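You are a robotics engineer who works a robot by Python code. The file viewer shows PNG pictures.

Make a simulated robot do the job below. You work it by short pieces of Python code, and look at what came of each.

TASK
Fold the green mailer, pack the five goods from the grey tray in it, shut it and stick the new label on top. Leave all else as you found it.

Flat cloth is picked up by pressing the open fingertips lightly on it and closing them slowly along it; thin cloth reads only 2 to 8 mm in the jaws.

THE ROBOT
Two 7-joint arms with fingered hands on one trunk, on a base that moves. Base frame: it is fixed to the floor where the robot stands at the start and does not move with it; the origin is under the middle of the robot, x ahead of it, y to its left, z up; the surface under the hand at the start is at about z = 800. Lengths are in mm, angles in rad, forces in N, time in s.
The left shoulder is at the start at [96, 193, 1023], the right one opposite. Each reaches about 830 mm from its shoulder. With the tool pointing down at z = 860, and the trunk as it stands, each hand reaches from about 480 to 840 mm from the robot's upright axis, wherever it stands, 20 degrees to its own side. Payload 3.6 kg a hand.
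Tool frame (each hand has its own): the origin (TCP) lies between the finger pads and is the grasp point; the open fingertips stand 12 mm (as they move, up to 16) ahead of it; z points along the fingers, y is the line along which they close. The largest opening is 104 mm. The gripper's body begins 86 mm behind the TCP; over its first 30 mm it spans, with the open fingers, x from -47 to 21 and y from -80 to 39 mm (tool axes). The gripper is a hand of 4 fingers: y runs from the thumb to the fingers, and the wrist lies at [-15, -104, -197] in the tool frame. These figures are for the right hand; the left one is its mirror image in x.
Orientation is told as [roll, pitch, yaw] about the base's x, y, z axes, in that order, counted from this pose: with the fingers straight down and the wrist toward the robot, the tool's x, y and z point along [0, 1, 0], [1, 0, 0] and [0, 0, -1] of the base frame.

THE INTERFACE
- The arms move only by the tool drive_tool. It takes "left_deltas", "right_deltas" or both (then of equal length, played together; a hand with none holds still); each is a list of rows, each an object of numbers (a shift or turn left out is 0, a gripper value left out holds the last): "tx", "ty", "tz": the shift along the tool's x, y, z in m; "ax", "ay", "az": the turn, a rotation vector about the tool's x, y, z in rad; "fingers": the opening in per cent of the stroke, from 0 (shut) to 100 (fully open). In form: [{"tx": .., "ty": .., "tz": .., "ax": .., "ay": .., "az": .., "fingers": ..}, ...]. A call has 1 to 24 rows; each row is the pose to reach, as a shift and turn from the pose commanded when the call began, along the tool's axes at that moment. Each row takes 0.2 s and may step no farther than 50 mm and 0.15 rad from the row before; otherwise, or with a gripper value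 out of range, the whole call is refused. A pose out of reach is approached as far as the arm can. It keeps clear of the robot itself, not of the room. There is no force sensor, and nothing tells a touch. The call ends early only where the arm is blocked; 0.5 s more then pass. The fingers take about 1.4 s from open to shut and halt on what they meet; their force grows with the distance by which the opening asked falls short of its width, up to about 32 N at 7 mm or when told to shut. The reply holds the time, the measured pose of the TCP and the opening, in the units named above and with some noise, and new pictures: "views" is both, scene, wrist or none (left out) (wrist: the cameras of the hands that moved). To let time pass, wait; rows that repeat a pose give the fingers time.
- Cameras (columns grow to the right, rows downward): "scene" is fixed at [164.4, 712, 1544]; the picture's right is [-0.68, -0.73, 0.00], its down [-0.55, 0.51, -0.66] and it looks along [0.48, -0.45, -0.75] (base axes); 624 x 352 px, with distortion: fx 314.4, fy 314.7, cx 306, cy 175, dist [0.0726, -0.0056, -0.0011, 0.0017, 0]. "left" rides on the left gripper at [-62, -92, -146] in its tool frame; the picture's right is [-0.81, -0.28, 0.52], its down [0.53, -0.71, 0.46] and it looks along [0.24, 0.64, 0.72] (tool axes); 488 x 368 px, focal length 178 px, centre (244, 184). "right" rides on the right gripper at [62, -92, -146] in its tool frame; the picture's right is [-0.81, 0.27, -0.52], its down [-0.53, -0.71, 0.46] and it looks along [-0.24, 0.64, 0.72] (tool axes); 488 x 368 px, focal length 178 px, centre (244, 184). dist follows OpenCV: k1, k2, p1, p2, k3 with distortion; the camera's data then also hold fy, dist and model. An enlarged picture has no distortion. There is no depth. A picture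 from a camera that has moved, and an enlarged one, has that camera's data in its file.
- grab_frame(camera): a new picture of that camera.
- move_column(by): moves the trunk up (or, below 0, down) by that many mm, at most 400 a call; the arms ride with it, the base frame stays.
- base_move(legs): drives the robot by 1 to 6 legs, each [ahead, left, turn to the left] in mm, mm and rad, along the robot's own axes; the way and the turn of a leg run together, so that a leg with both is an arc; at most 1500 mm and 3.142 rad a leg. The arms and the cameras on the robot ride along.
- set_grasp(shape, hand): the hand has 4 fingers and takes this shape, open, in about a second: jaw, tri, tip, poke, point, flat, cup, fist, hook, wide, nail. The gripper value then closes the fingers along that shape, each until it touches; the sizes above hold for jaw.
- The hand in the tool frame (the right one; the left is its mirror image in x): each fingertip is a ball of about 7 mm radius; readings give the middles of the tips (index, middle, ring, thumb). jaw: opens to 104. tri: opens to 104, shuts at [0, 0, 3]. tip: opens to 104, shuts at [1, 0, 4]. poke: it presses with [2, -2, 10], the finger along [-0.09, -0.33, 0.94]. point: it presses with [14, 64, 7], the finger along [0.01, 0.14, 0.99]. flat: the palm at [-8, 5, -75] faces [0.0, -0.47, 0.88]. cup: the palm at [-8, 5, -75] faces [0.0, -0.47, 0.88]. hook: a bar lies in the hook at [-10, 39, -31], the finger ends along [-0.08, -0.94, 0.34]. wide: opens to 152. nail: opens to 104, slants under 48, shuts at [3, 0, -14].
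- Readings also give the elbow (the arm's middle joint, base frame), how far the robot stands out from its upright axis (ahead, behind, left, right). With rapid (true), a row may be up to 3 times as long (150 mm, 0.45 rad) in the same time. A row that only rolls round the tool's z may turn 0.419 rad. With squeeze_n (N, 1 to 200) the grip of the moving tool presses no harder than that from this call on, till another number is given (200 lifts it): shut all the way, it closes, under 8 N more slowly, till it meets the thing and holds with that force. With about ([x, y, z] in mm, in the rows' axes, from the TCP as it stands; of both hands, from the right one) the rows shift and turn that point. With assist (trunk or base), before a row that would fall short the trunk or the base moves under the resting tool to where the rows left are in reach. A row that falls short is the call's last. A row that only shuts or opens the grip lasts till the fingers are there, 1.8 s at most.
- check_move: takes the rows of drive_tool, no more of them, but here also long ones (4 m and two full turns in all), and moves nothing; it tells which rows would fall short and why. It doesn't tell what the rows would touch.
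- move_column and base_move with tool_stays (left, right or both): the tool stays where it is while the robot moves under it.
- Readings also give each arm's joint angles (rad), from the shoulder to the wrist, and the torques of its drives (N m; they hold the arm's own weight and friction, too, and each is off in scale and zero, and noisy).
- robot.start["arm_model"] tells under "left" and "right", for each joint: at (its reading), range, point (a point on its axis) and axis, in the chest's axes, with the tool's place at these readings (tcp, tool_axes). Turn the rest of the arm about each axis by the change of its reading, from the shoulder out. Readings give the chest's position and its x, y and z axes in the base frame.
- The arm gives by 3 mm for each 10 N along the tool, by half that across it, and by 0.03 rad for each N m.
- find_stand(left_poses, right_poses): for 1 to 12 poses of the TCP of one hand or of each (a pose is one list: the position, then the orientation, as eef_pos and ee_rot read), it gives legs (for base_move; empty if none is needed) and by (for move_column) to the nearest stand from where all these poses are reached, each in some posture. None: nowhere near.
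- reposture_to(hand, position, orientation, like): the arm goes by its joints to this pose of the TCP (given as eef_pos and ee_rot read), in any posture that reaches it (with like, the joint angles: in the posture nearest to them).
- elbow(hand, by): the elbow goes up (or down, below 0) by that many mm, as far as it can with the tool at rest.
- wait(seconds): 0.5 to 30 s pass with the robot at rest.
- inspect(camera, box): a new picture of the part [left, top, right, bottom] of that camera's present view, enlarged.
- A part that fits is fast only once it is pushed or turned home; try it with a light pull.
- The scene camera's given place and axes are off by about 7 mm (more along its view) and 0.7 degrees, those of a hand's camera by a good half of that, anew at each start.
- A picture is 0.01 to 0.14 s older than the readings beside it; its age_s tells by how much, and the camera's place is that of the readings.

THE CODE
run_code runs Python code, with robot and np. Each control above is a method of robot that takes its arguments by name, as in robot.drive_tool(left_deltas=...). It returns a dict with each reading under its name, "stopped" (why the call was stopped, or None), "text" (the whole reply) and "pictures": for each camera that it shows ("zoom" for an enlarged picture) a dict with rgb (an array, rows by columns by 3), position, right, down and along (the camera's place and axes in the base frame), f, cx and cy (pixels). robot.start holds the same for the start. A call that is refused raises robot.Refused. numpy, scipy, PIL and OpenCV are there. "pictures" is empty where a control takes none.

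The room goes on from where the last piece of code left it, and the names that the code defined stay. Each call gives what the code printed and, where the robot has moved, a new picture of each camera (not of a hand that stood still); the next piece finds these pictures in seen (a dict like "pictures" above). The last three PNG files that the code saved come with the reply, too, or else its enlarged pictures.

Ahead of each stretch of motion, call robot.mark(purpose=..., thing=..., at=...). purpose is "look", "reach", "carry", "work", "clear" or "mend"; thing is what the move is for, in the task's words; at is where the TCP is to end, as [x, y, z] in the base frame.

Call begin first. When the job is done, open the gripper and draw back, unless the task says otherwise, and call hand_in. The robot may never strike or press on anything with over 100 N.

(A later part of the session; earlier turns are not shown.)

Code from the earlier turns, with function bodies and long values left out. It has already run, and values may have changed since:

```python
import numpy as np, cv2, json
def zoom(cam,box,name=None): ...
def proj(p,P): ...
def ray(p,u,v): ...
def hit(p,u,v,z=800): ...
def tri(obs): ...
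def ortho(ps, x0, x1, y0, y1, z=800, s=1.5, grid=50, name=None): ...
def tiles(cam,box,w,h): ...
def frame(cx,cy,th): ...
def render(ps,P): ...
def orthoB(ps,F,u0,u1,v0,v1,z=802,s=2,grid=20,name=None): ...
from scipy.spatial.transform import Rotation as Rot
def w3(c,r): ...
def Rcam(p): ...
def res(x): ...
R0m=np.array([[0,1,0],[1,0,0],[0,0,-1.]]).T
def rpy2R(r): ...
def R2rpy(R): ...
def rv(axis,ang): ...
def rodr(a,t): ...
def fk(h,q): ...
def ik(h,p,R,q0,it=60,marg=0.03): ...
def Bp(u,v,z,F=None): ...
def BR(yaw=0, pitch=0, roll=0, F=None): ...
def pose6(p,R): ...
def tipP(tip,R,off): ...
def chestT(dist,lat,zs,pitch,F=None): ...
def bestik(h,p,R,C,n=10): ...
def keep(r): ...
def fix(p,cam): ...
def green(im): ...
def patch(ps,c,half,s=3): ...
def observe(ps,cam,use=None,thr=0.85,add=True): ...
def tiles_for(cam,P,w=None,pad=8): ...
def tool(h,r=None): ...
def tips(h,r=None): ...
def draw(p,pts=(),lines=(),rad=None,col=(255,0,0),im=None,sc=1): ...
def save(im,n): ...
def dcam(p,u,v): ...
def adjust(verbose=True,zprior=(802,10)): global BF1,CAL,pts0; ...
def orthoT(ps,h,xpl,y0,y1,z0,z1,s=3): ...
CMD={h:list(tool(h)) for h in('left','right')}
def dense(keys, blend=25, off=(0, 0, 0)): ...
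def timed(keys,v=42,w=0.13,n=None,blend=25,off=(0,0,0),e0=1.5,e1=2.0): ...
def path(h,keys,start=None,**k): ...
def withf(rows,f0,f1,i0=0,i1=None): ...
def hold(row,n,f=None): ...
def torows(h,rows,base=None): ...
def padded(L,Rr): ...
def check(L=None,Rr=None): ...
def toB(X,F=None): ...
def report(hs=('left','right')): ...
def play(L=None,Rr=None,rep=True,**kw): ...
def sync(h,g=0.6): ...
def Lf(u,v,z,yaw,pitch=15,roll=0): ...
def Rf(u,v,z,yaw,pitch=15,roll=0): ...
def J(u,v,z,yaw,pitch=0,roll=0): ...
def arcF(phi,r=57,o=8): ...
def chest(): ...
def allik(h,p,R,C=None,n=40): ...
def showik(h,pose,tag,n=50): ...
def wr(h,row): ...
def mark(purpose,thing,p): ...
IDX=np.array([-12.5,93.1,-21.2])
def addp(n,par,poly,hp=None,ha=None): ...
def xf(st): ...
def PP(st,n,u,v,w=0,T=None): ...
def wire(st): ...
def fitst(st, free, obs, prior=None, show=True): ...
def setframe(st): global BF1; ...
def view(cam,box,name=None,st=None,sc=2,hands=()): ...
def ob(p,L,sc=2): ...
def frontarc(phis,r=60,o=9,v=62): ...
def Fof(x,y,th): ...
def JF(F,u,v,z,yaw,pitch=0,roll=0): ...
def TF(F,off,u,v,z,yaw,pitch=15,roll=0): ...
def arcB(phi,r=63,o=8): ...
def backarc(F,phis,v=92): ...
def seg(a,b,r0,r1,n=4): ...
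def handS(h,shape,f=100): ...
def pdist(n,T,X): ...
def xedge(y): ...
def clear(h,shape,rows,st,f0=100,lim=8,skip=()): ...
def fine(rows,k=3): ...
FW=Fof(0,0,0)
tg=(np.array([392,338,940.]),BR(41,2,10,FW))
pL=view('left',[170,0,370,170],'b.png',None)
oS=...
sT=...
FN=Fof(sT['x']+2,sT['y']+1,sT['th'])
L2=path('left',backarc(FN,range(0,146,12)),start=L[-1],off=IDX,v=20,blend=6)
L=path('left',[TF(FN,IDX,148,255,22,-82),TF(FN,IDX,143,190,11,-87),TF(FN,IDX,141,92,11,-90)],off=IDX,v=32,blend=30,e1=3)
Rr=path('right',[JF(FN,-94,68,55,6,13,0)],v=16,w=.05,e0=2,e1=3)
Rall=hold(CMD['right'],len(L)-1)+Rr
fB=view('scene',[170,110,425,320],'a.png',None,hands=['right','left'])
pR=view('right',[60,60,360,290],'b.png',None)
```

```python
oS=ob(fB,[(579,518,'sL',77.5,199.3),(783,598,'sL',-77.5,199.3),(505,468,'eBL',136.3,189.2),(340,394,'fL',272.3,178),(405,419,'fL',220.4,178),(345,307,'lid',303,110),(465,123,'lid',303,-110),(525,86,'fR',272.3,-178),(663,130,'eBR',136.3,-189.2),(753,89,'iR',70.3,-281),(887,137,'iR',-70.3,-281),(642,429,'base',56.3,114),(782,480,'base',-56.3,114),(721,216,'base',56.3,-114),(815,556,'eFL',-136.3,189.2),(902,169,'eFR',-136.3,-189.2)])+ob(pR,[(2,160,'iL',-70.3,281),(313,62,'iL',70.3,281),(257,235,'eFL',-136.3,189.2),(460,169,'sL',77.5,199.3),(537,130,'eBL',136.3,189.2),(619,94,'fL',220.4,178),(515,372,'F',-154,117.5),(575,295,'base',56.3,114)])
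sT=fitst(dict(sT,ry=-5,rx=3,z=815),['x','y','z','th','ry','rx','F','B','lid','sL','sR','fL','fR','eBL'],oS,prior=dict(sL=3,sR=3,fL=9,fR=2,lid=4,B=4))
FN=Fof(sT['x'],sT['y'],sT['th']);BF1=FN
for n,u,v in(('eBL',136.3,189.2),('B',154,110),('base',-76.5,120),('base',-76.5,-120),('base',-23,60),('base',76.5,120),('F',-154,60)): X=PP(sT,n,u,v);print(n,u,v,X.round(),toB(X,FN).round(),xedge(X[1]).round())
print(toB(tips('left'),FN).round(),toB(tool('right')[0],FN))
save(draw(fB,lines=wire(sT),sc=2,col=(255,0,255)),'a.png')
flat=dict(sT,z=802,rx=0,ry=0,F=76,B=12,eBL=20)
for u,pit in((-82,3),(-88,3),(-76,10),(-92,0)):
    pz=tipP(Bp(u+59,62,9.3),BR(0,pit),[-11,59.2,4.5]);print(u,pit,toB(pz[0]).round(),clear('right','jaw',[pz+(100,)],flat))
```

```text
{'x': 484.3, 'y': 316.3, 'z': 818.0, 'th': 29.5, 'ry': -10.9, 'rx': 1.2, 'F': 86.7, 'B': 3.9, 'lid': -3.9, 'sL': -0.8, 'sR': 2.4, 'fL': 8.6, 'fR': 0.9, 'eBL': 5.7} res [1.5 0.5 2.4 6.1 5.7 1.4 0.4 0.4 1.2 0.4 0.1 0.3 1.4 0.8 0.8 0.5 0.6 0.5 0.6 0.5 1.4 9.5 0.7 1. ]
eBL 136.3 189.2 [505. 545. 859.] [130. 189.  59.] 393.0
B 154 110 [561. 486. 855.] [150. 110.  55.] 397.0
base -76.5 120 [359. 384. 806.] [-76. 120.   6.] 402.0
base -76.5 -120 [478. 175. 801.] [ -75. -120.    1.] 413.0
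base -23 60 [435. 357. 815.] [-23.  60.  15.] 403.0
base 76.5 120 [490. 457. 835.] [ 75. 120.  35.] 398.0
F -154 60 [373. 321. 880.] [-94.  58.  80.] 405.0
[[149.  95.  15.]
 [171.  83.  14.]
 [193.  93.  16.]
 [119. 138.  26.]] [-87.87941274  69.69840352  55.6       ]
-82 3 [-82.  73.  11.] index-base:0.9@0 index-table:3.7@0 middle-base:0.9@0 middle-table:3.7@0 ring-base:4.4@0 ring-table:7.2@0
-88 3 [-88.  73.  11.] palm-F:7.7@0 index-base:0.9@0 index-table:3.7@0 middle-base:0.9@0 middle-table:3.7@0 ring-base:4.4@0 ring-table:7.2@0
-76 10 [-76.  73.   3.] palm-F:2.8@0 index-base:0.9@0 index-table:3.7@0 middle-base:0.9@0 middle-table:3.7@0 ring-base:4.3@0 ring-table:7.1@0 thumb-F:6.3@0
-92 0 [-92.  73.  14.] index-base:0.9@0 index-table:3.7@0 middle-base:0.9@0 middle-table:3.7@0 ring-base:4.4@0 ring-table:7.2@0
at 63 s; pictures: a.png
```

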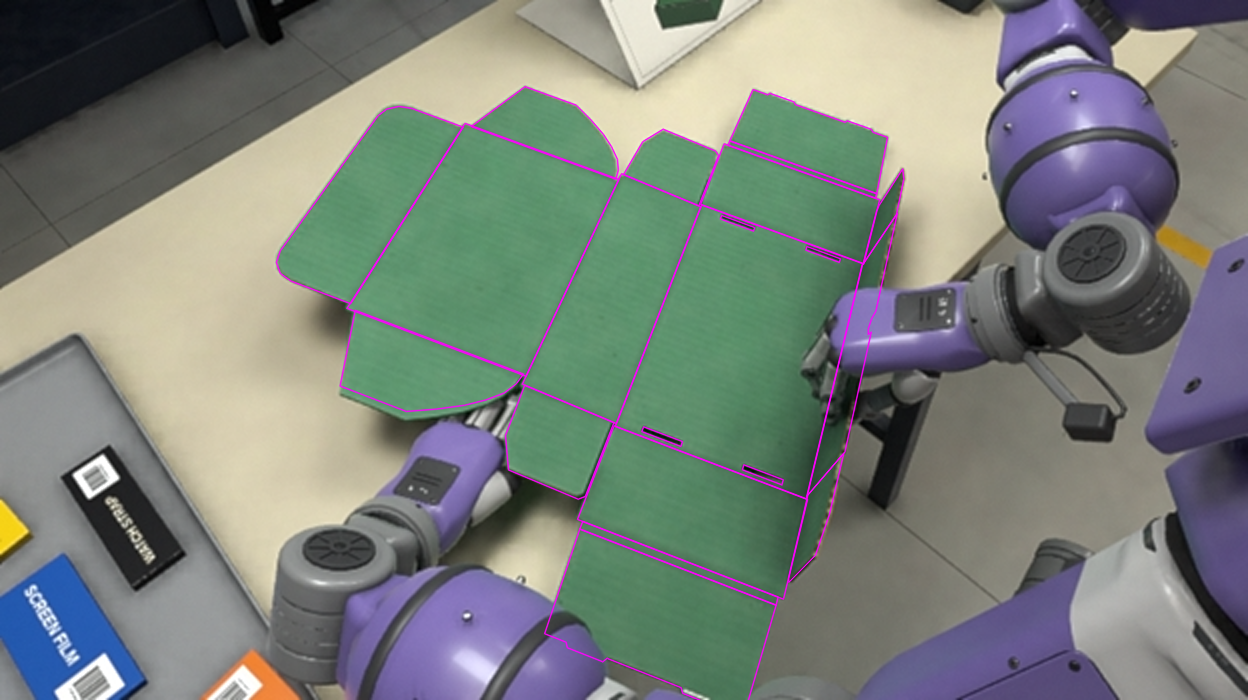

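```python
tg=tipP(Bp(-20,55,4.0),BR(0,3),[-11,59.2,4.5])
Rr=[(CMD['right'][0],CMD['right'][1],f) for f in(15,35,55)]+withf(path('right',[tg],v=10,w=.05,e0=2,e1=3),55,100,0,3)
print(len(Rr),check(None,Rr))
mark('work','green mailer base',tg[0])
play(None,Rr)
fB=view('scene',[170,110,425,320],'a.png',dict(flat,B=20),hands=['right','left'])
pR=view('right',[60,60,360,290],'b.png',dict(flat,B=20))
```

```text
11 every row is in reach
right tcpB [-78.   68.3  13.1] err [0.1 2.7 7.7] [ 0.018 -0.027 -0.002] gap 100.5 tips [[6.3, 57.8, 3.2], [-10.6, 59.2, 3.7], [-27.7, 59.9, 0.0], [0.2, -58.7, 1.8]]
   tipsB [[-20.1, 74.5, 14.8], [-18.7, 57.6, 14.4], [-18.3, 40.5, 18.1], [-136.3, 68.7, 6.3]]
   q [1.285, 0.297, -1.848, 2.149, 0.035, -1.651, 1.655] tau [8.7, 1.19, 2.61, -0.29, 1.02, 0.26, 0.02] elbowB [-187. -235.  218.]
t 67.3 chest [132.1, 206.3, 1228.7]
at 67 s; pictures: scene, right, a.png, b.png
```

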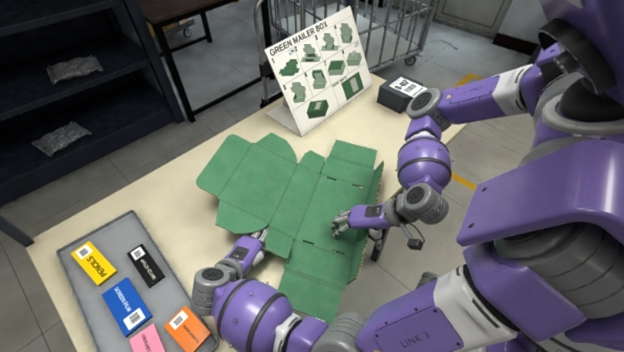

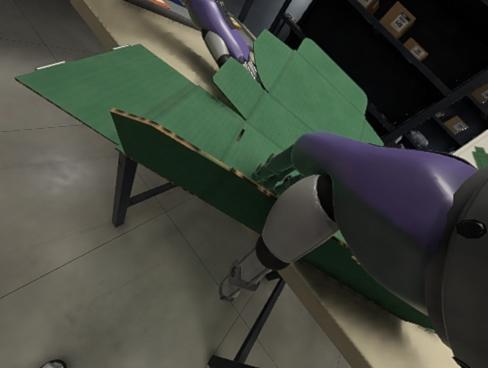

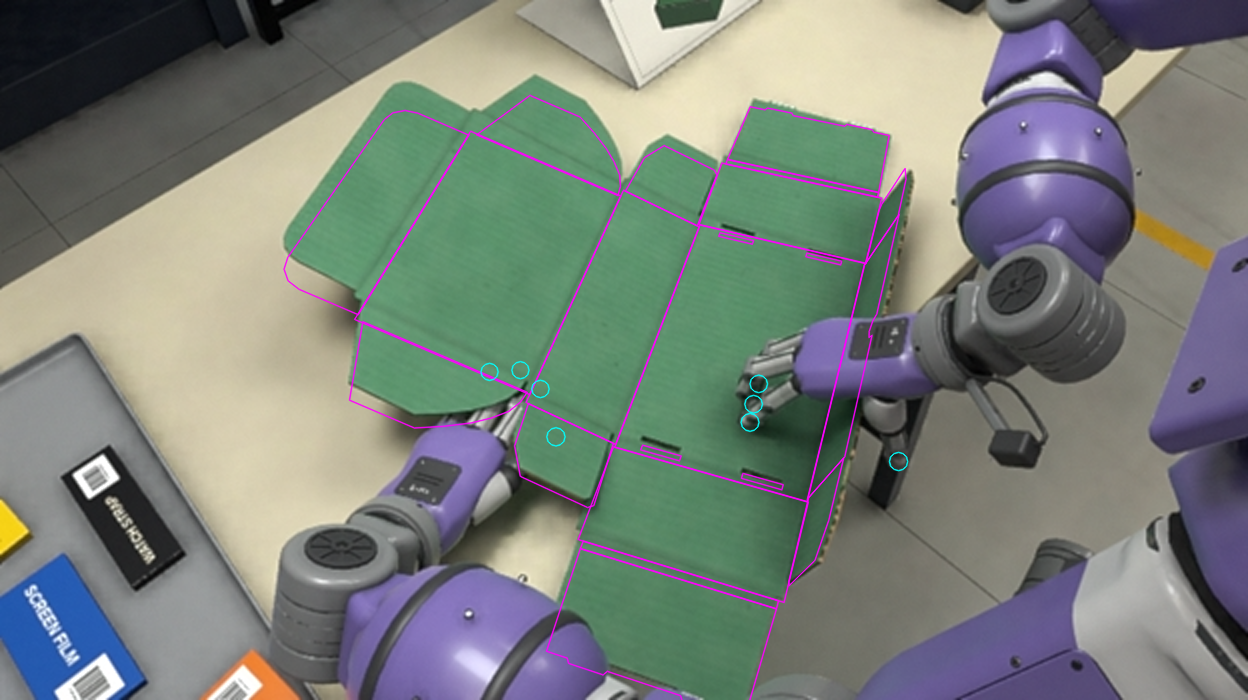

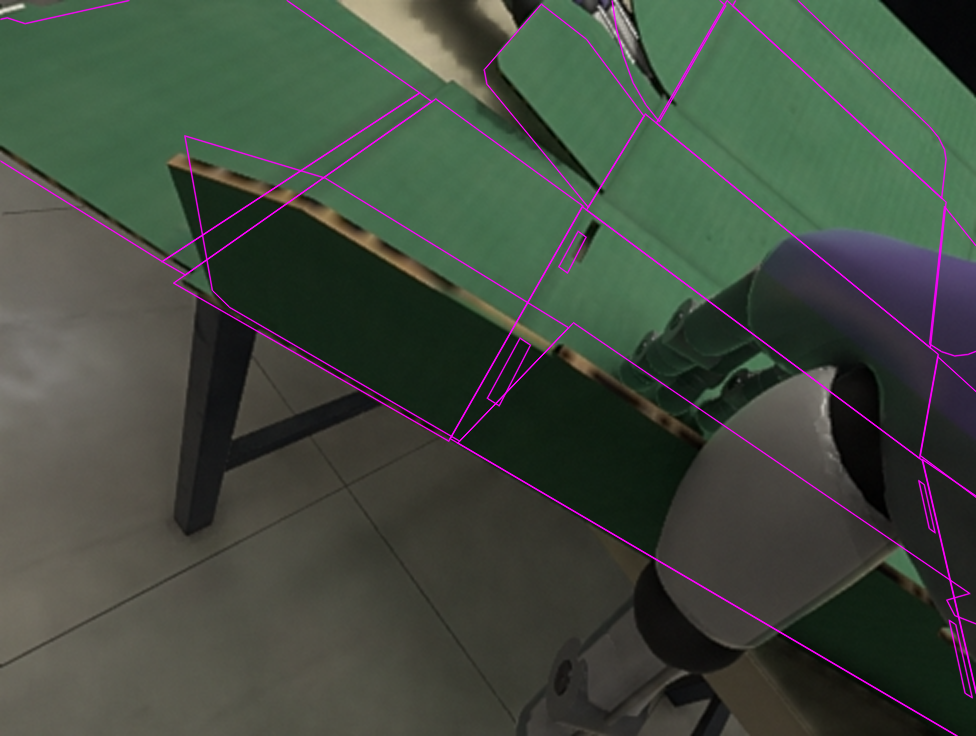

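```python
pm,Rm=tool('right');ep=pm-CMD['right'][0];ea=Rot.from_matrix(Rm@CMD['right'][1].T).as_rotvec()
pd=pm+np.array([0,0,-5.]);Rd=rv(BF1[1],np.radians(3))@Rm
k=1.9
tg=(pd-k*ep,Rot.from_rotvec(-k*ea).as_matrix()@Rd)
Rr=path('right',[tg],v=4,w=.02,e0=1,e1=2)
print(len(Rr),check(None,Rr))
play(None,Rr)
fB=view('scene',[170,110,425,320],'a.png',dict(flat,B=30),hands=['right','left'])
pR=view('right',[60,60,360,290],'b.png',dict(flat,B=30))
```

```text
5 every row is in reach
right tcpB [-77.   67.1   8.1] err [ 1.6  4.6 14.6] [ 0.033 -0.063 -0.   ] gap 101.2 tips [[6.3, 57.8, 3.2], [-10.9, 59.9, 2.5], [-27.7, 59.9, 0.0], [0.2, -58.7, 1.8]]
   tipsB [[-19.1, 73.4, 10.6], [-17.1, 56.1, 10.7], [-17.3, 39.2, 12.4], [-135.2, 67.5, 0.8]]
   q [1.269, 0.337, -1.847, 2.152, 0.0, -1.585, 1.672] tau [3.31, 4.23, -2.68, -3.51, 2.81, 0.28, 0.06] elbowB [-194. -245.  217.]
t 68.8 chest [132.2, 207.0, 1228.4]
at 69 s; pictures: scene, right, left, a.png, b.png
```

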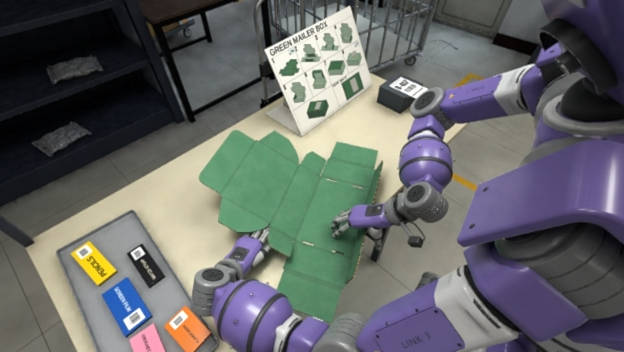

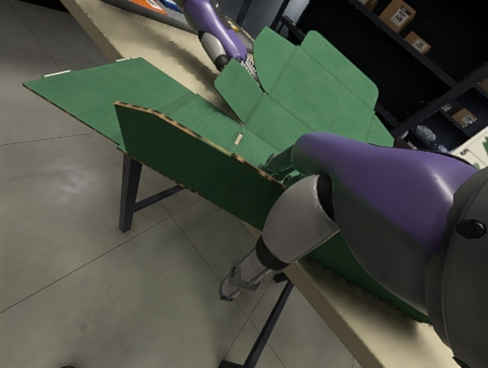

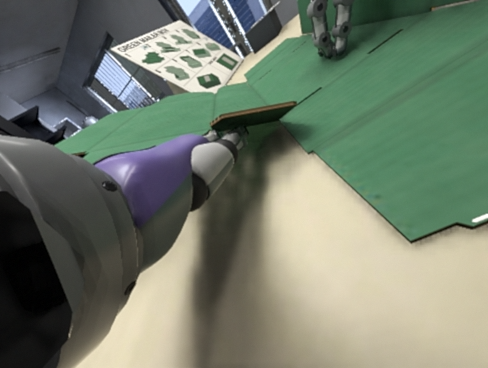

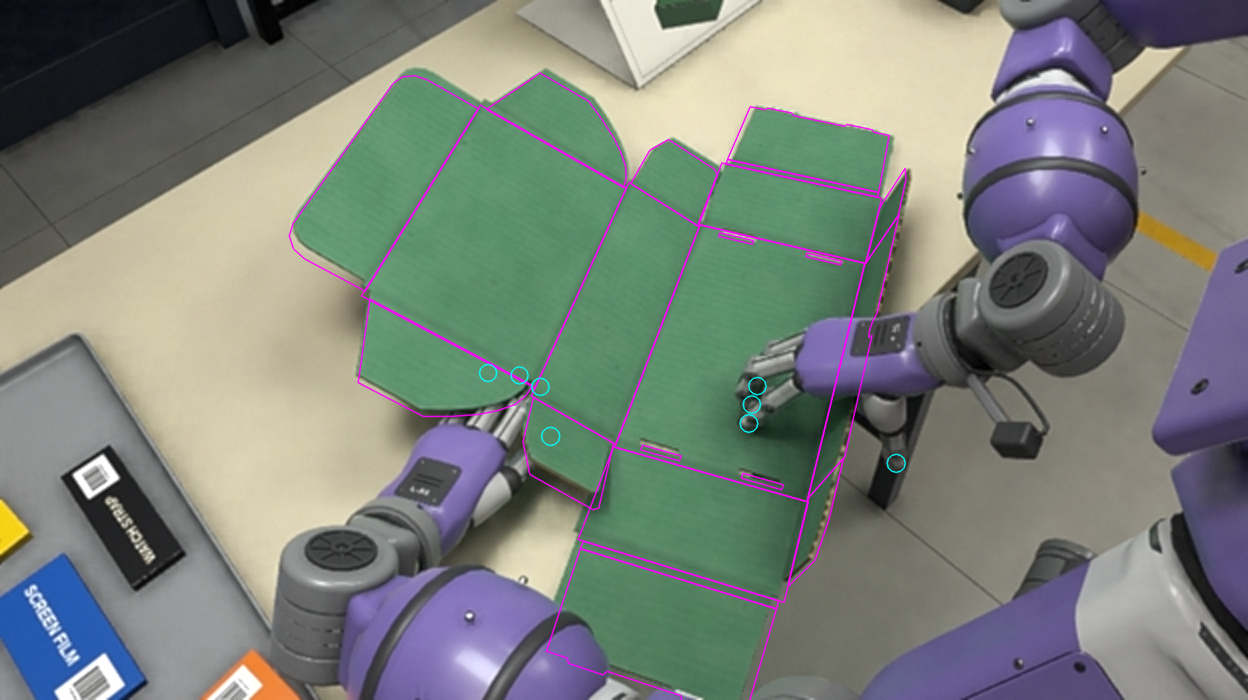

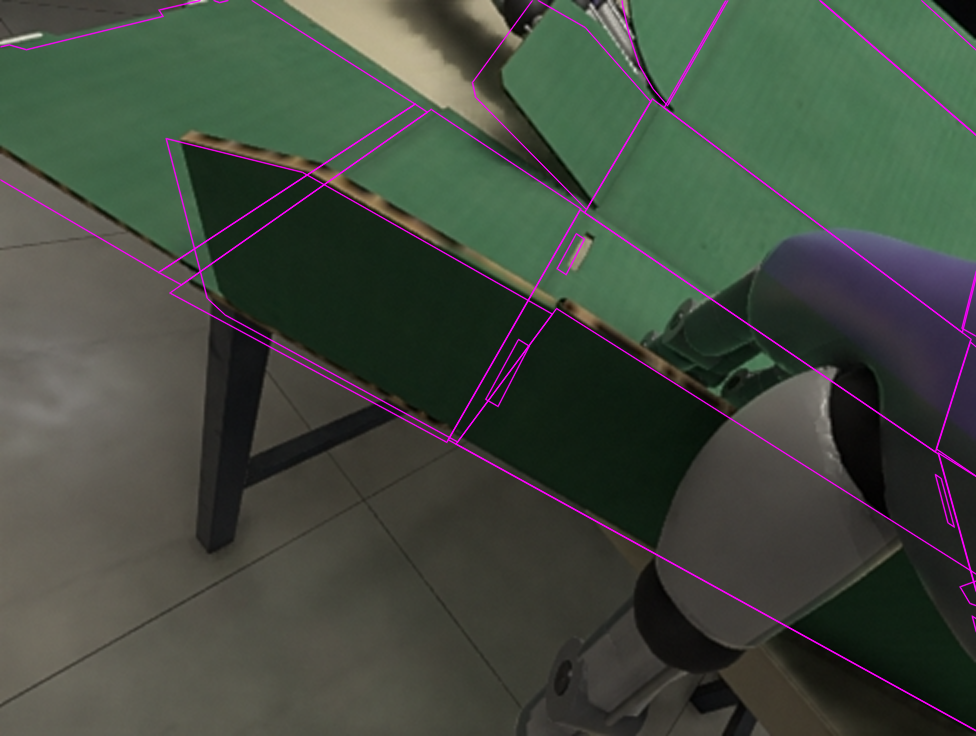

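```python
ST=fitst(dict(flat,B=32,lid=0,sL=0,sR=0,fL=0,fR=0,eBL=27),['x','y','th','B','F','eBL'],ob(fB,[(753,106,'iR',70.3,-281),(892,136,'iR',-70.3,-281),(640,439,'base',56.3,114),(780,482,'base',-56.3,114),(722,233,'base',56.3,-114),(361,294,'lid',303,110),(481,100,'lid',303,-110),(671,138,'eBR',136.3,-189.2),(531,467,'eBL',136.3,189.2),(908,170,'eFR',-136.3,-189.2)])+ob(pR,[(189,132,'eFL',-136.3,189.2),(565,299,'F',-154,117.5),(589,234,'base',56.3,114),(445,107,'sL',77.5,199.3)]))
setframe(ST);FN=BF1
def backarc(F,phis,v=88):
    out=[]
    for a in phis:
        u,z=arcB(a,np.interp(a,[30,100],[66,62]))
        out.append(TF(F,IDX,u,v,z,np.interp(a,[30,80,140],[-92,-108,-108]),np.interp(a,[20,40,90,140],[20,25,20,3]),np.interp(a,[50,110,140],[0,-50,-32])))
    return out
def minang(h,shape,pose,st,n,rng_):
    S=handS(h,shape);X=np.vstack([pose[0]+C@pose[1].T for C,r in S.values()]);r=np.concatenate([r for C,r in S.values()])
    for a in rng_:
        if (pdist(n,xf(dict(st,**{n:a})),X)-r).min()>-0.5: return a
for a in range(32,146,12):
    k=backarc(FN,[a])[0];s=dict(ST,B=a,eBL=0)
    e=minang('left','flat',k,s,'eBL',range(-20,90,2));f=minang('left','flat',k,s,'fL',range(-20,90,2))
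    print(a,e,f,toB(k[0]+k[1]@[15,-104,-197]).round(),clear('left','flat',[k+(None,)],s,skip=('eBL','fL')),'|',clear('right','jaw',[tool('right')+(100,)],s,skip=('base',),lim=3))
L=path('left',backarc(FN,range(32,146,8)),off=IDX,v=18,w=.1,blend=6);print(len(L),check(L))
```

```text
{'x': 486.2, 'y': 313.9, 'th': 28.7, 'B': 26.5, 'F': 76.0, 'eBL': 23.5} res [3.1 2.9 2.5 1.  1.8 3.  2.3 1.2 3.4 2.8 1.2 1.6 2.1 1.8]
32 None 10 [176. 337. 115.] index-B:-6.4@0 index-lid:-1.9@0 middle-lid:2.6@0 | 
44 None 2 [185. 336. 119.] index-B:-3.7@0 index-lid:-1@0 | 
56 62 -8 [198. 328. 131.] index-B:-1.9@0 index-lid:0.6@0 | 
68 -20 -20 [217. 317. 136.] index-B:-1.9@0 index-lid:4@0 | 
80 -20 -20 [233. 303. 136.] index-B:-1.9@0 index-lid:6.7@0 | 
92 -20 8 [234. 295. 131.] index-B:-1.9@0 index-lid:7.7@0 | 
104 -20 -20 [240. 281. 128.] index-B:-1.9@0 middle-B:6@0 | 
116 -20 -20 [237. 268. 134.] index-B:-1.9@0 middle-B:0.6@0 | 
128 -20 -20 [222. 259. 155.] index-B:-1.9@0 middle-B:-1.7@0 | 
140 -20 -20 [203. 250. 174.] index-B:-1.9@0 middle-B:-3.9@0 ring-B:5.8@0 | wrist-tuck:-8.9@0
17 left hand would fall short: row 11, 12, 13 (row 11: the arm is stretched; short by 8.0 mm and 0.105 rad; another posture of the arm reaches the last pose; with assist the robot looks for a place from which the rows are in reach)
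at 69 s; pictures: scene
```

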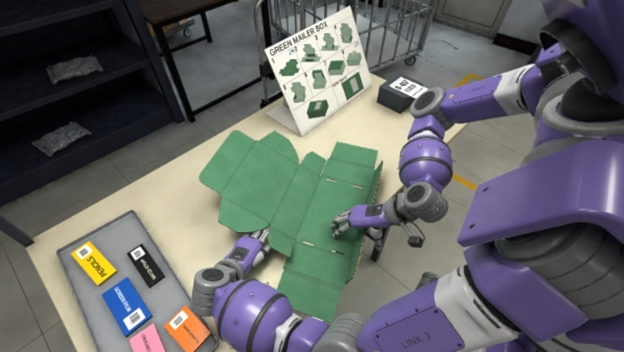

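```python
def backarc(F,phis,v=88):
    out=[]
    for a in phis:
        u,z=arcB(a,np.interp(a,[30,100],[66,62]),9)
        out.append(TF(F,IDX,u,v,z,np.interp(a,[30,80,140],[-92,-98,-100]),np.interp(a,[20,40,90,140],[20,24,15,3]),np.interp(a,[45,105,140],[0,-45,-32])))
    return out
for a in range(32,146,16):
    k=backarc(FN,[a])[0];s=dict(ST,B=a,eBL=0)
    print(a,clear('left','flat',[k+(None,)],s,lim=4))
Lall=path('left',backarc(FN,range(24,146,8)),off=IDX,v=18,w=.1,blend=6);print(len(Lall),check(Lall))
L=path('left',backarc(FN,range(24,97,8)),off=IDX,v=16,w=.09,blend=6)
mark('work','green mailer back wall',Lall[-1][0])
play(L);report(['right'])
fB=view('scene',[170,60,425,320],'a.png',dict(ST,B=96,eBL=10),hands=['right','left'])
pR=view('right',[60,0,360,230],'b.png',dict(ST,B=96,eBL=10))
```

```text
32 palm-fL:-1.6@0 index-B:-5.7@0 index-lid:-1.6@0 index-eBL:-9.1@0 index-fL:-0.8@0 middle-lid:3.2@0 middle-fL:-2.4@0 thumb-eBL:-5.4@0
48 index-B:-3.4@0 index-lid:-0.7@0 index-eBL:-4.7@0 index-fL:-0.6@0 thumb-eBL:-5.3@0
64 index-B:-0.9@0 index-lid:1.5@0 index-eBL:0.7@0 index-fL:2@0 thumb-eBL:-0.3@0
80 index-B:-0.9@0 thumb-eBL:3.3@0 thumb-fL:-0.2@0
96 index-B:-0.9@0 thumb-fL:-4@0
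112 index-B:-0.9@0
128 index-B:-0.9@0 middle-B:2@0
144 index-B:-0.9@0 middle-B:-2.9@0
15 every row is in reach
left tcpB [ 75.7 178.2  24.4] err [-1.2  2.9  0.6] [0.003 0.006 0.02 ] gap 0.2 tips [[-11.1, 99.0, -28.6], [10.8, 106.4, -19.1], [33.2, 97.4, -24.5], [-41.8, 56.2, -46.2]]
   tipsB [[87.0, 86.2, 70.8], [98.1, 75.3, 51.3], [118.8, 82.8, 39.8], [73.4, 134.0, 95.7]]
   q [1.124, 0.51, -0.524, 0.764, 1.681, -1.805, -1.161] tau [14.31, 1.67, 3.48, 3.68, 1.93, -1.23, -0.35] elbowB [-64. 344. 227.]
t 71.9 chest [132.6, 207.3, 1227.9]
right tcpB [-77.7  69.3   8.6] err [ 2.1  5.  15.1] [ 0.034 -0.065 -0.003] gap 101.2 tips [[6.3, 57.8, 3.2], [-11.1, 58.5, 2.7], [-27.7, 59.9, 0.0], [0.2, -58.7, 1.8]]
   tipsB [[-19.9, 76.1, 11.3], [-19.1, 58.7, 11.0], [-17.8, 42.0, 13.0], [-136.0, 69.2, 1.2]]
   q [1.271, 0.337, -1.847, 2.154, -0.003, -1.587, 1.672] tau [2.61, 3.85, -3.24, -3.4, 2.99, 0.58, 0.0] elbowB [-190. -247.  218.]
t 71.9 chest [132.6, 207.3, 1227.9]
at 72 s; pictures: scene, left, a.png, b.png
```

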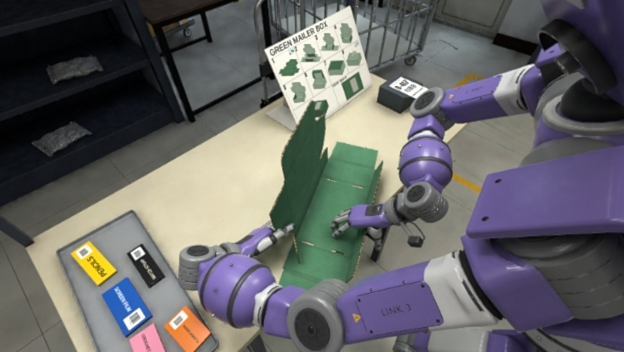

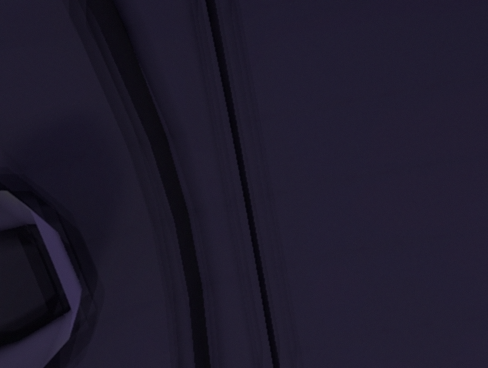

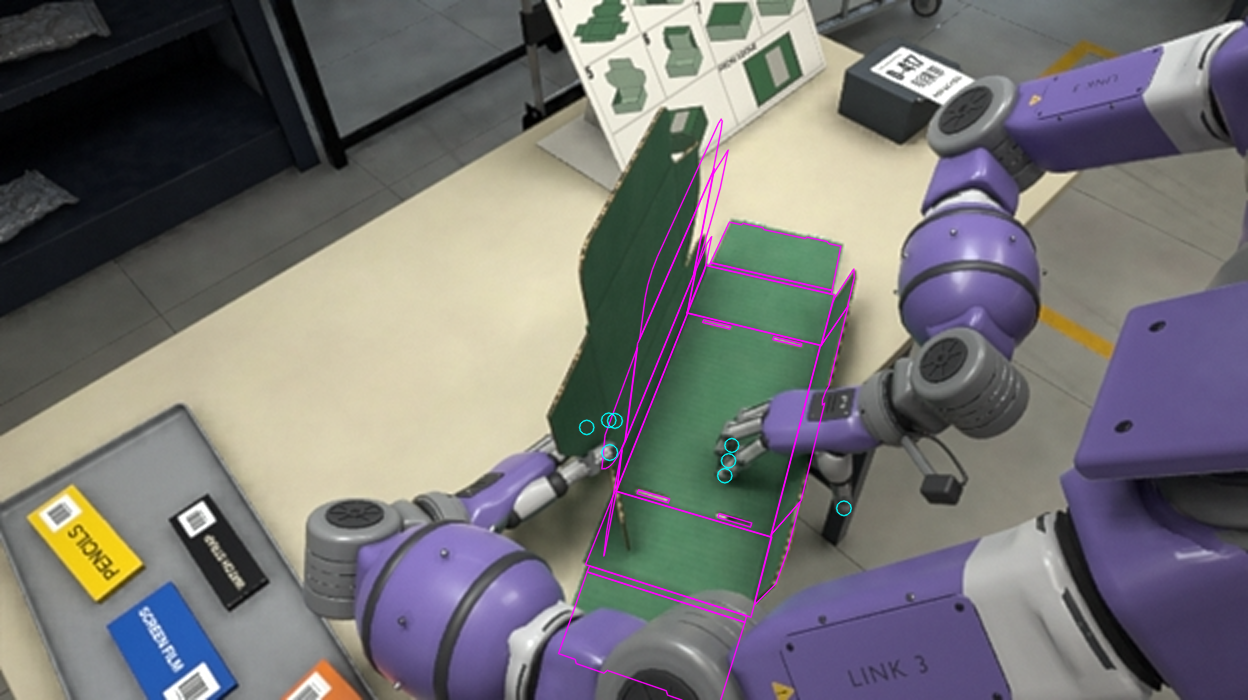

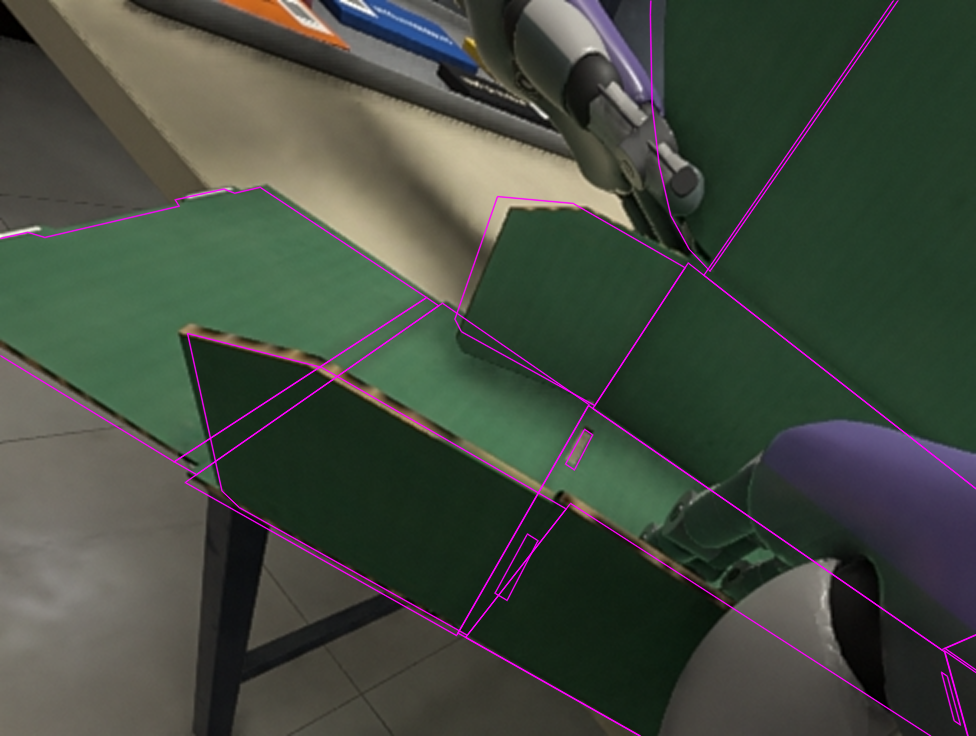

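```python
sB=fitst(dict(ST,B=85,eBL=25),['B','lid','eBL','fL'],ob(fB,[(548,417,'fL',272.3,178),(585,329,'lid',303,110),(565,457,'fL',220.4,178)])+ob(pR,[(511,208,'eBL',136.3,189.2),(461,349,'eBL',80,187),(574,207,'eBL',148.8,164.3),(693,260,'B',154,117.5)]),prior=dict(lid=5,fL=5))
def about(pose,P,axis,deg):
    Q=rv(axis,np.radians(deg));return P+Q@(pose[0]-P),Q@pose[1]
Pc=Bp(76.5,0,2);base=tuple(CMD['left']);meas=tool('left')
for d in(0,20,40,58):
    k=about(meas,Pc,-BF1[2],d);s=dict(sB,B=sB['B']+d,eBL=0 if d<50 else -12)
    print(d,clear('left','flat',[k+(None,)],s,lim=6))
L=path('left',[about(base,Pc,-BF1[2],d) for d in np.linspace(6,61,8)],off=IDX,v=16,w=.09,blend=4,e1=3);print(len(L),check(L))
```

```text
{'B': 88.4, 'lid': -5.2, 'eBL': 27.8, 'fL': -6.8} res [2.1 0.7 1.6 2.3 2.6 3.3 1.8]
0 index-B:-7.1@0 index-lid:3.3@0 index-eBL:2.7@0 index-fL:4.9@0 thumb-fL:-2.4@0
20 index-B:-7.1@0 index-lid:3.3@0 index-eBL:2.7@0 index-fL:4.9@0 thumb-fL:-2.4@0
40 index-B:-7.1@0 index-lid:3.3@0 index-eBL:2.7@0 index-fL:4.9@0 thumb-fL:-2.4@0
58 index-B:-7.1@0 index-lid:3.3@0 index-eBL:2.6@0 index-fL:4.9@0 thumb-fL:-2.4@0
14 every row is in reach
at 72 s; pictures: scene
```

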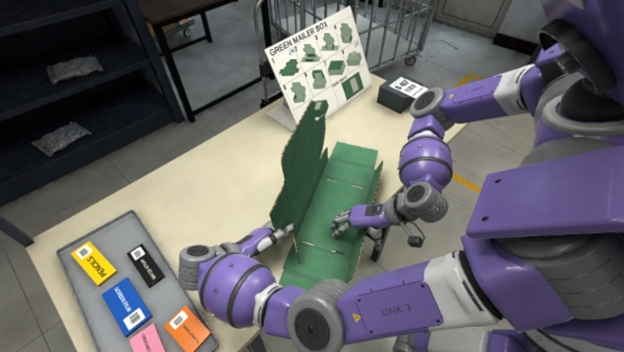

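```python
L=path('left',[about(base,Pc,-BF1[2],d) for d in np.linspace(6,36,6)],off=IDX,v=12,w=.07,blend=4,e1=2)
play(L);report(['right'])
fB=view('scene',[170,60,425,320],'a.png',dict(ST,B=120,eBL=0),hands=['right','left'])
pR=view('right',[0,0,360,270],'b.png',dict(ST,B=120,eBL=0))
```

```text
left tcpB [ 72.2 175.8  28.9] err [ 7.9  5.2 10. ] [-0.046  0.004  0.071] gap 96.0 tips [[-1.7, 99.0, -28.3], [12.6, 105.6, -19.2], [33.2, 97.4, -24.5], [-41.1, 57.3, -48.0]]
   tipsB [[69.2, 84.0, 75.3], [82.5, 75.1, 66.7], [103.8, 83.2, 69.0], [32.9, 130.4, 89.4]]
   q [0.681, 0.745, -0.319, 1.593, 1.571, -1.332, -1.159] tau [-1.67, 4.19, -6.35, 3.33, 0.16, -5.3, -1.48] elbowB [-158.  430.  203.]
t 74.6 chest [132.1, 206.3, 1228.3]
right tcpB [-77.7  68.9  11.6] err [ 2.3  4.7 18.1] [ 0.043 -0.075 -0.002] gap 101.3 tips [[6.3, 57.8, 3.2], [-11.1, 58.6, 3.6], [-27.7, 59.9, 0.0], [0.2, -58.7, 1.8]]
   tipsB [[-20.0, 75.8, 15.0], [-18.9, 58.5, 13.8], [-17.8, 41.7, 16.7], [-135.8, 68.7, 3.4]]
   q [1.271, 0.335, -1.848, 2.161, -0.016, -1.595, 1.676] tau [0.62, 5.03, -5.3, -5.07, 3.55, 0.42, 0.04] elbowB [-190. -247.  218.]
t 74.6 chest [132.1, 206.3, 1228.3]
at 75 s; pictures: scene, left, a.png, b.png
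```

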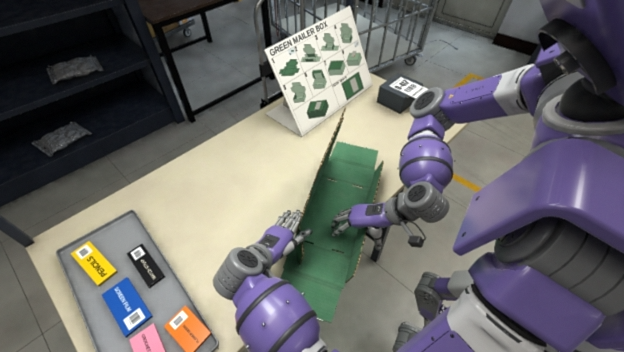

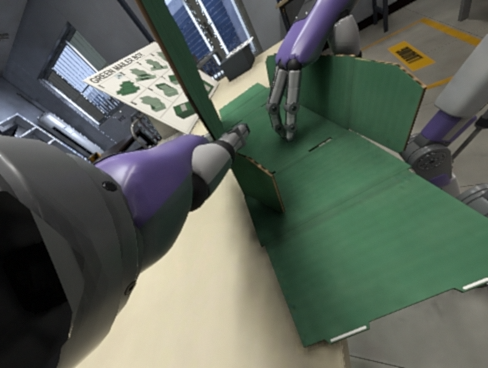

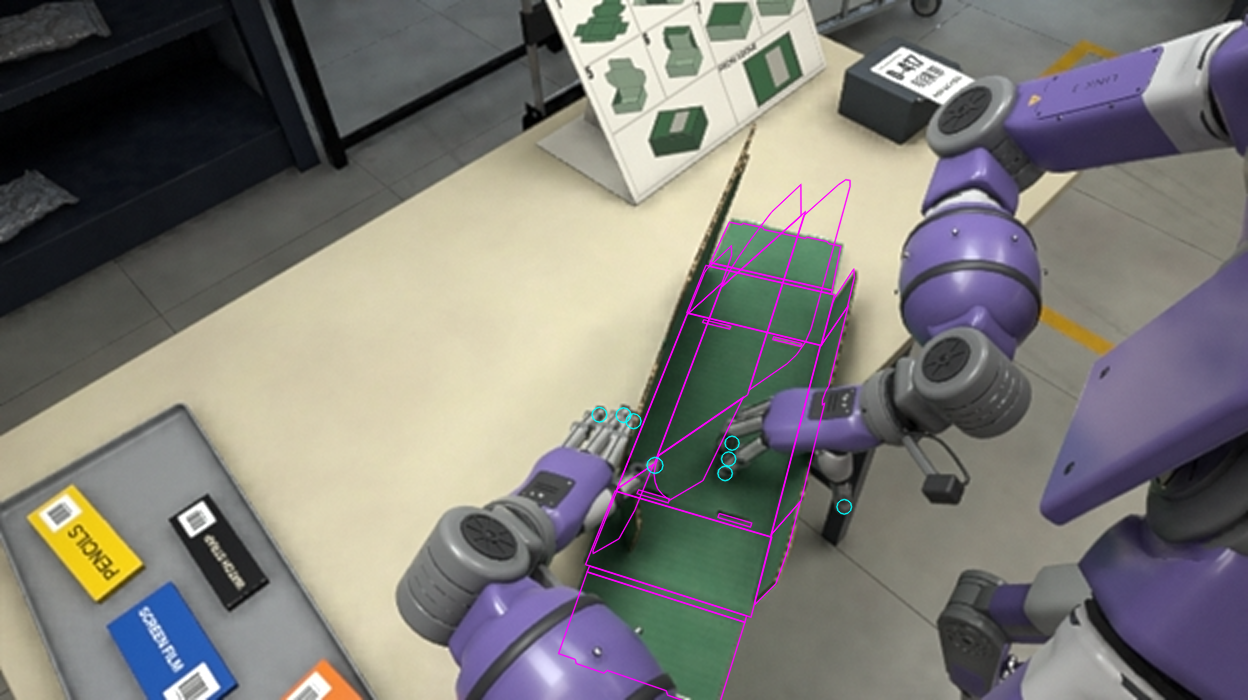

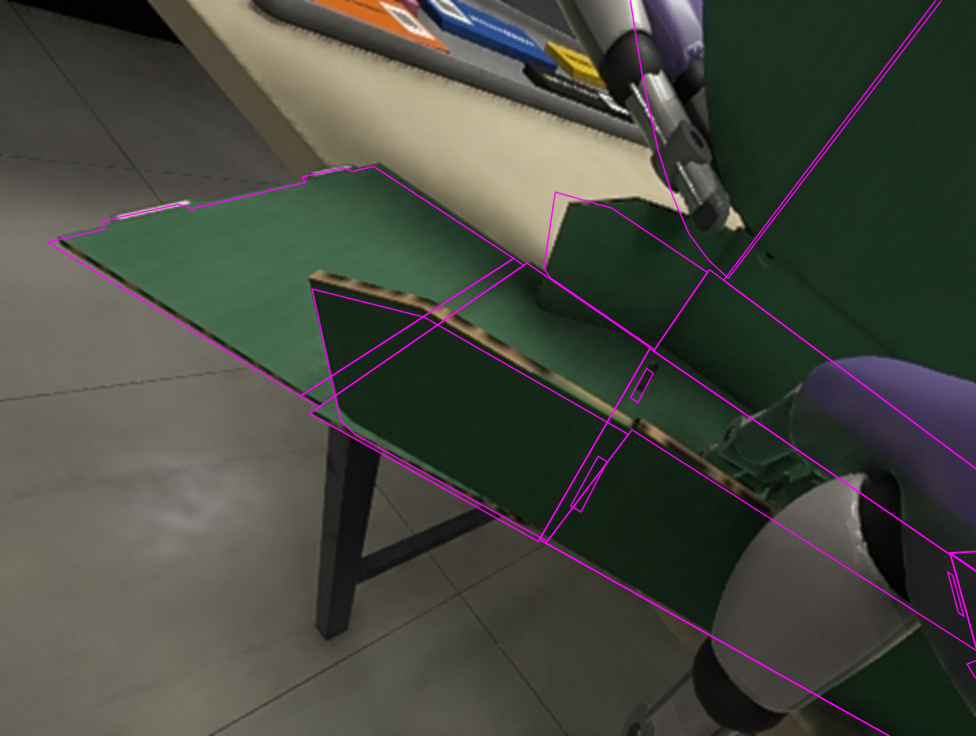

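```python
pL=view('left',[200,30,488,350],'c.png',None)
pR=view('right',[60,40,300,220],'b.png',None)
fB=view('scene',[260,95,400,330],'a.png',None)
```

```text
at 75 s; pictures: c.png, b.png, a.png
```

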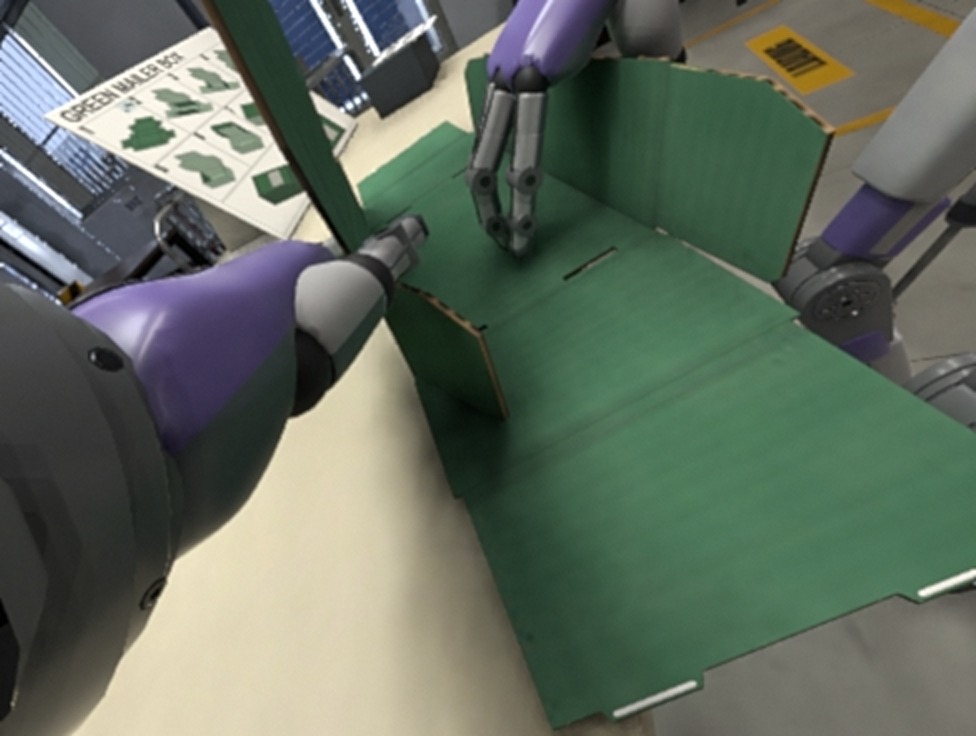

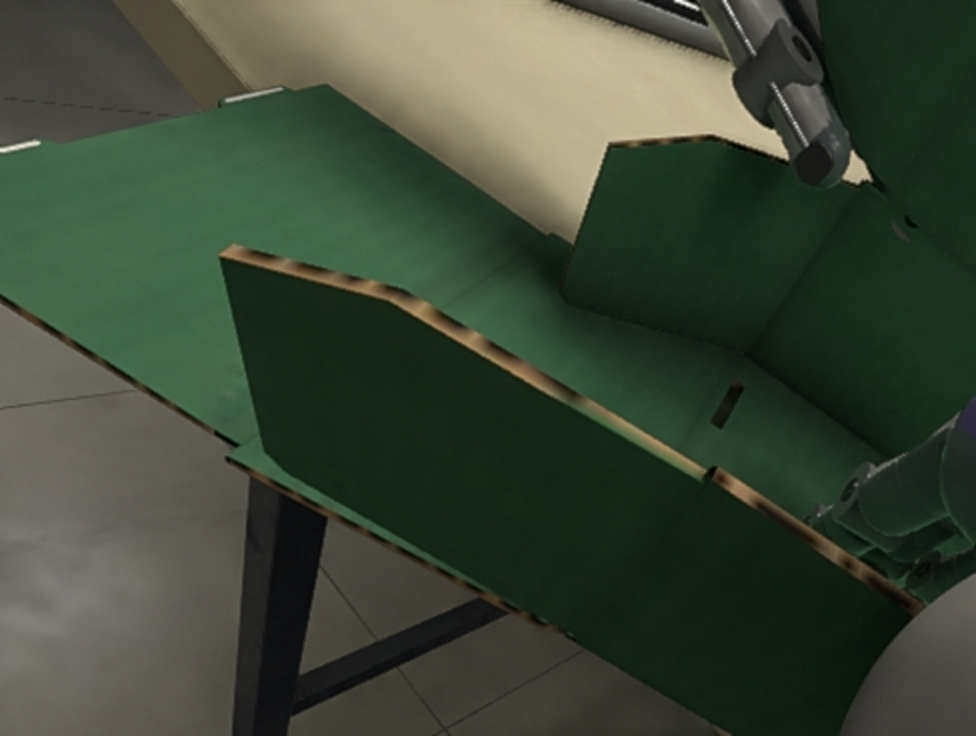

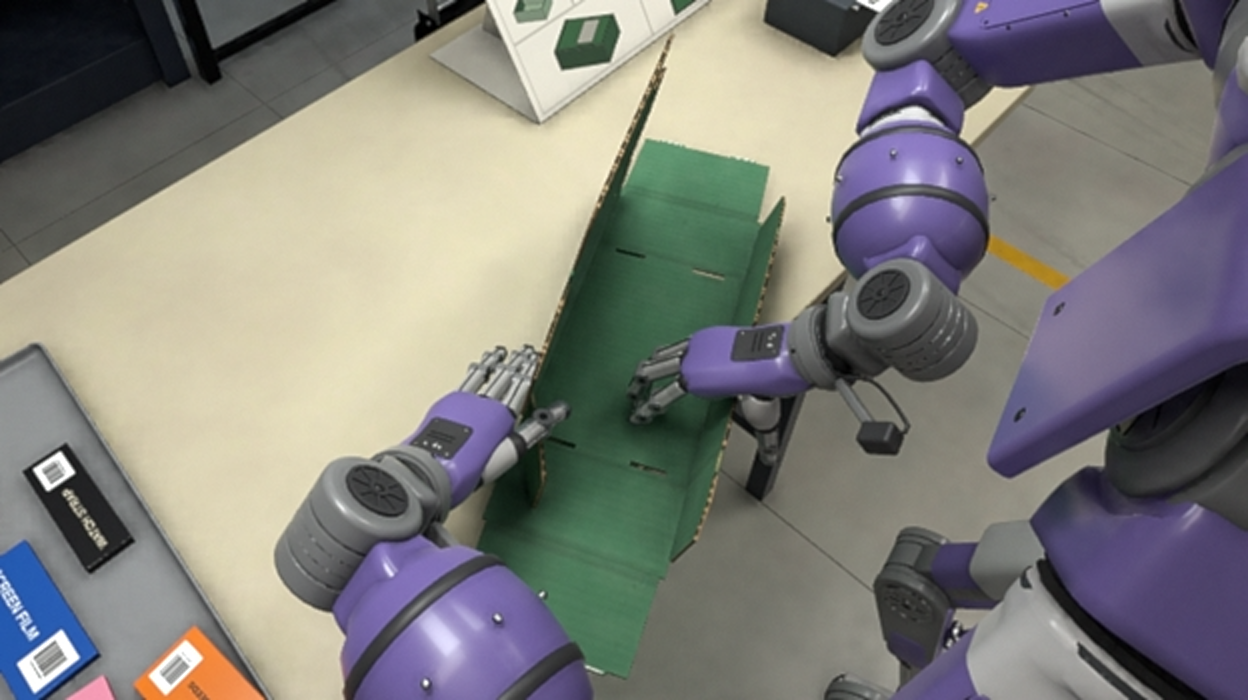

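```python
oS=ob(pL,[(554,726,'iL',70.3,281),(455,496,'sL',77.5,199.3),(797,316,'sL',-77.5,199.3),(484,334,'eBL',136.3,189.2),(506,413,'eBL',82.5,189.2),(829,131,'eFL',-136.3,189.2),(564,278,'base',-24.7,114),(616,248,'base',-56.3,114),(667,58,'F',-154,117.5),(417,378,'base',76.5,120)])+ob(pR,[(327,84,'iL',70.3,281),(551,233,'sL',77.5,199.3),(610,146,'eBL',136.3,189.2),(711,138,'eBL',148.8,164.3),(234,246,'eFL',-136.3,189.2),(739,385,'base',56.3,114),(716,427,'base',24.7,114),(227,456,'sL',-77.5,199.3),(862,183,'B',154,117.5),(718,467,'F',-154,117.5)])+ob(fB,[(647,140,'iR',70.3,-281),(769,165,'iR',-70.3,-281),(616,251,'base',56.3,-114),(724,278,'base',-56.3,-114),(666,472,'base',-56.3,114),(627,679,'iL',-70.3,281)])
sJ=fitst(dict(ST,B=102,eBL=28),['x','y','z','th','rx','ry','F','B','eBL','sL','pL','sR'],oS)
for n,u,v in(('base',76.5,120),('base',-76.5,120),('base',76.5,-120),('base',-76.5,-120),('eBL',78.5,185),('sL',77,199)): print(n,u,v,toB(PP(sJ,n,u,v)).round(1))
save(draw(pL,lines=wire(sJ),sc=2,col=(255,0,255)),'a.png')
```

```text
{'x': 485.7, 'y': 312.6, 'z': 805.4, 'th': 28.3, 'rx': 1.1, 'ry': -0.1, 'F': 75.2, 'B': 101.3, 'eBL': 32.1, 'sL': -4.4, 'pL': 4.2, 'sR': 2.2} res [1.8 1.9 0.7 0.9 3.1 0.9 1.7 0.7 0.6 2.  1.2 0.1 0.9 1.5 0.9 0.6 0.8 0.7 1.6 1.3 1.5 1.8 1.  1.1 2.2 2. ]
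base 76.5 120 [ 76.3 118.6   7.7]
base -76.5 120 [-76.7 119.7   7.4]
base 76.5 -120 [  74.5 -121.4    3.3]
base -76.5 -120 [ -78.5 -120.2    3. ]
eBL 78.5 185 [ 41.1 173.6   3.6]
sL 77 199 [ 77.4 197.4   3.1]
at 75 s; pictures: a.png
```

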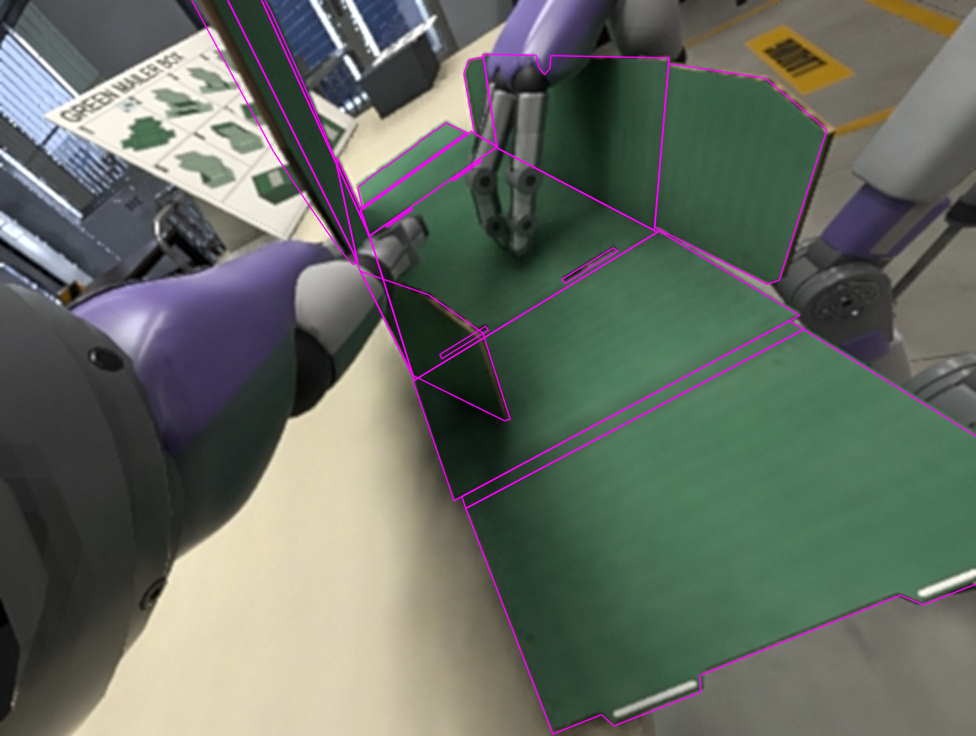

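```python
P_,R_=tool('left')
for nm,o in(('ring',[(fB,519/2,443/2),(pL,372/2,272/2)]),('IP',[(fB,546/2,419/2),(pL,398/2,243/2),(pR,778/2,65/2)]),('tip',[(fB,562/2,410/2),(pL,416/2,228/2),(pR,818/2,155/2)]),('meta',[(fB,503/2,460/2),(pL,335/2,300/2)])):
    X,e=tri(o);print(nm,(R_.T@(X-P_)).round(1),np.round(e,1))
def wallc(X,phi):
    b=toB(X)-[76.5,0,2];f=np.radians(phi-90)
    return np.stack([b[...,0]*np.cos(f)+b[...,2]*np.sin(f),b[...,1],-b[...,0]*np.sin(f)+b[...,2]*np.cos(f)],-1)
print('behind,v,d',wallc(tips('left')-[0,0,5],101.5).round(1))
# hand's attitude relative to an upright wall
Rrel=rv(-BF1[2],np.radians(-11.5))@R_
print(Rot.from_matrix(BR(0).T@Rrel).as_rotvec())
M=rv([0,0,1],-np.radians(ST['th']))@Rrel@R0m.T;print('yaw,roll,-pitch',Rot.from_matrix(M).as_euler('ZXY',degrees=True))
```

```text
ring [-28.5  15.3 -74.3] [1.9 1.9]
IP [-37.5  41.6 -59.8] [2.8 1.6 1.7]
tip [-44.1  58.2 -47.7] [2.3 2.1 0.9]
meta [-23.3  -4.2 -87.7] [0.6 0.6]
behind,v,d [[  6.5  84.   68.4]
 [ 17.8  75.1  57.3]
 [ 39.1  83.2  55.3]
 [-26.3 130.4  89.5]]
[ 0.06276691 -0.3642521   1.57774881]
yaw,roll,-pitch [-92.85704518 -15.31290404 -11.42404077]
at 75 s; pictures: none, as the robot has not moved
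```

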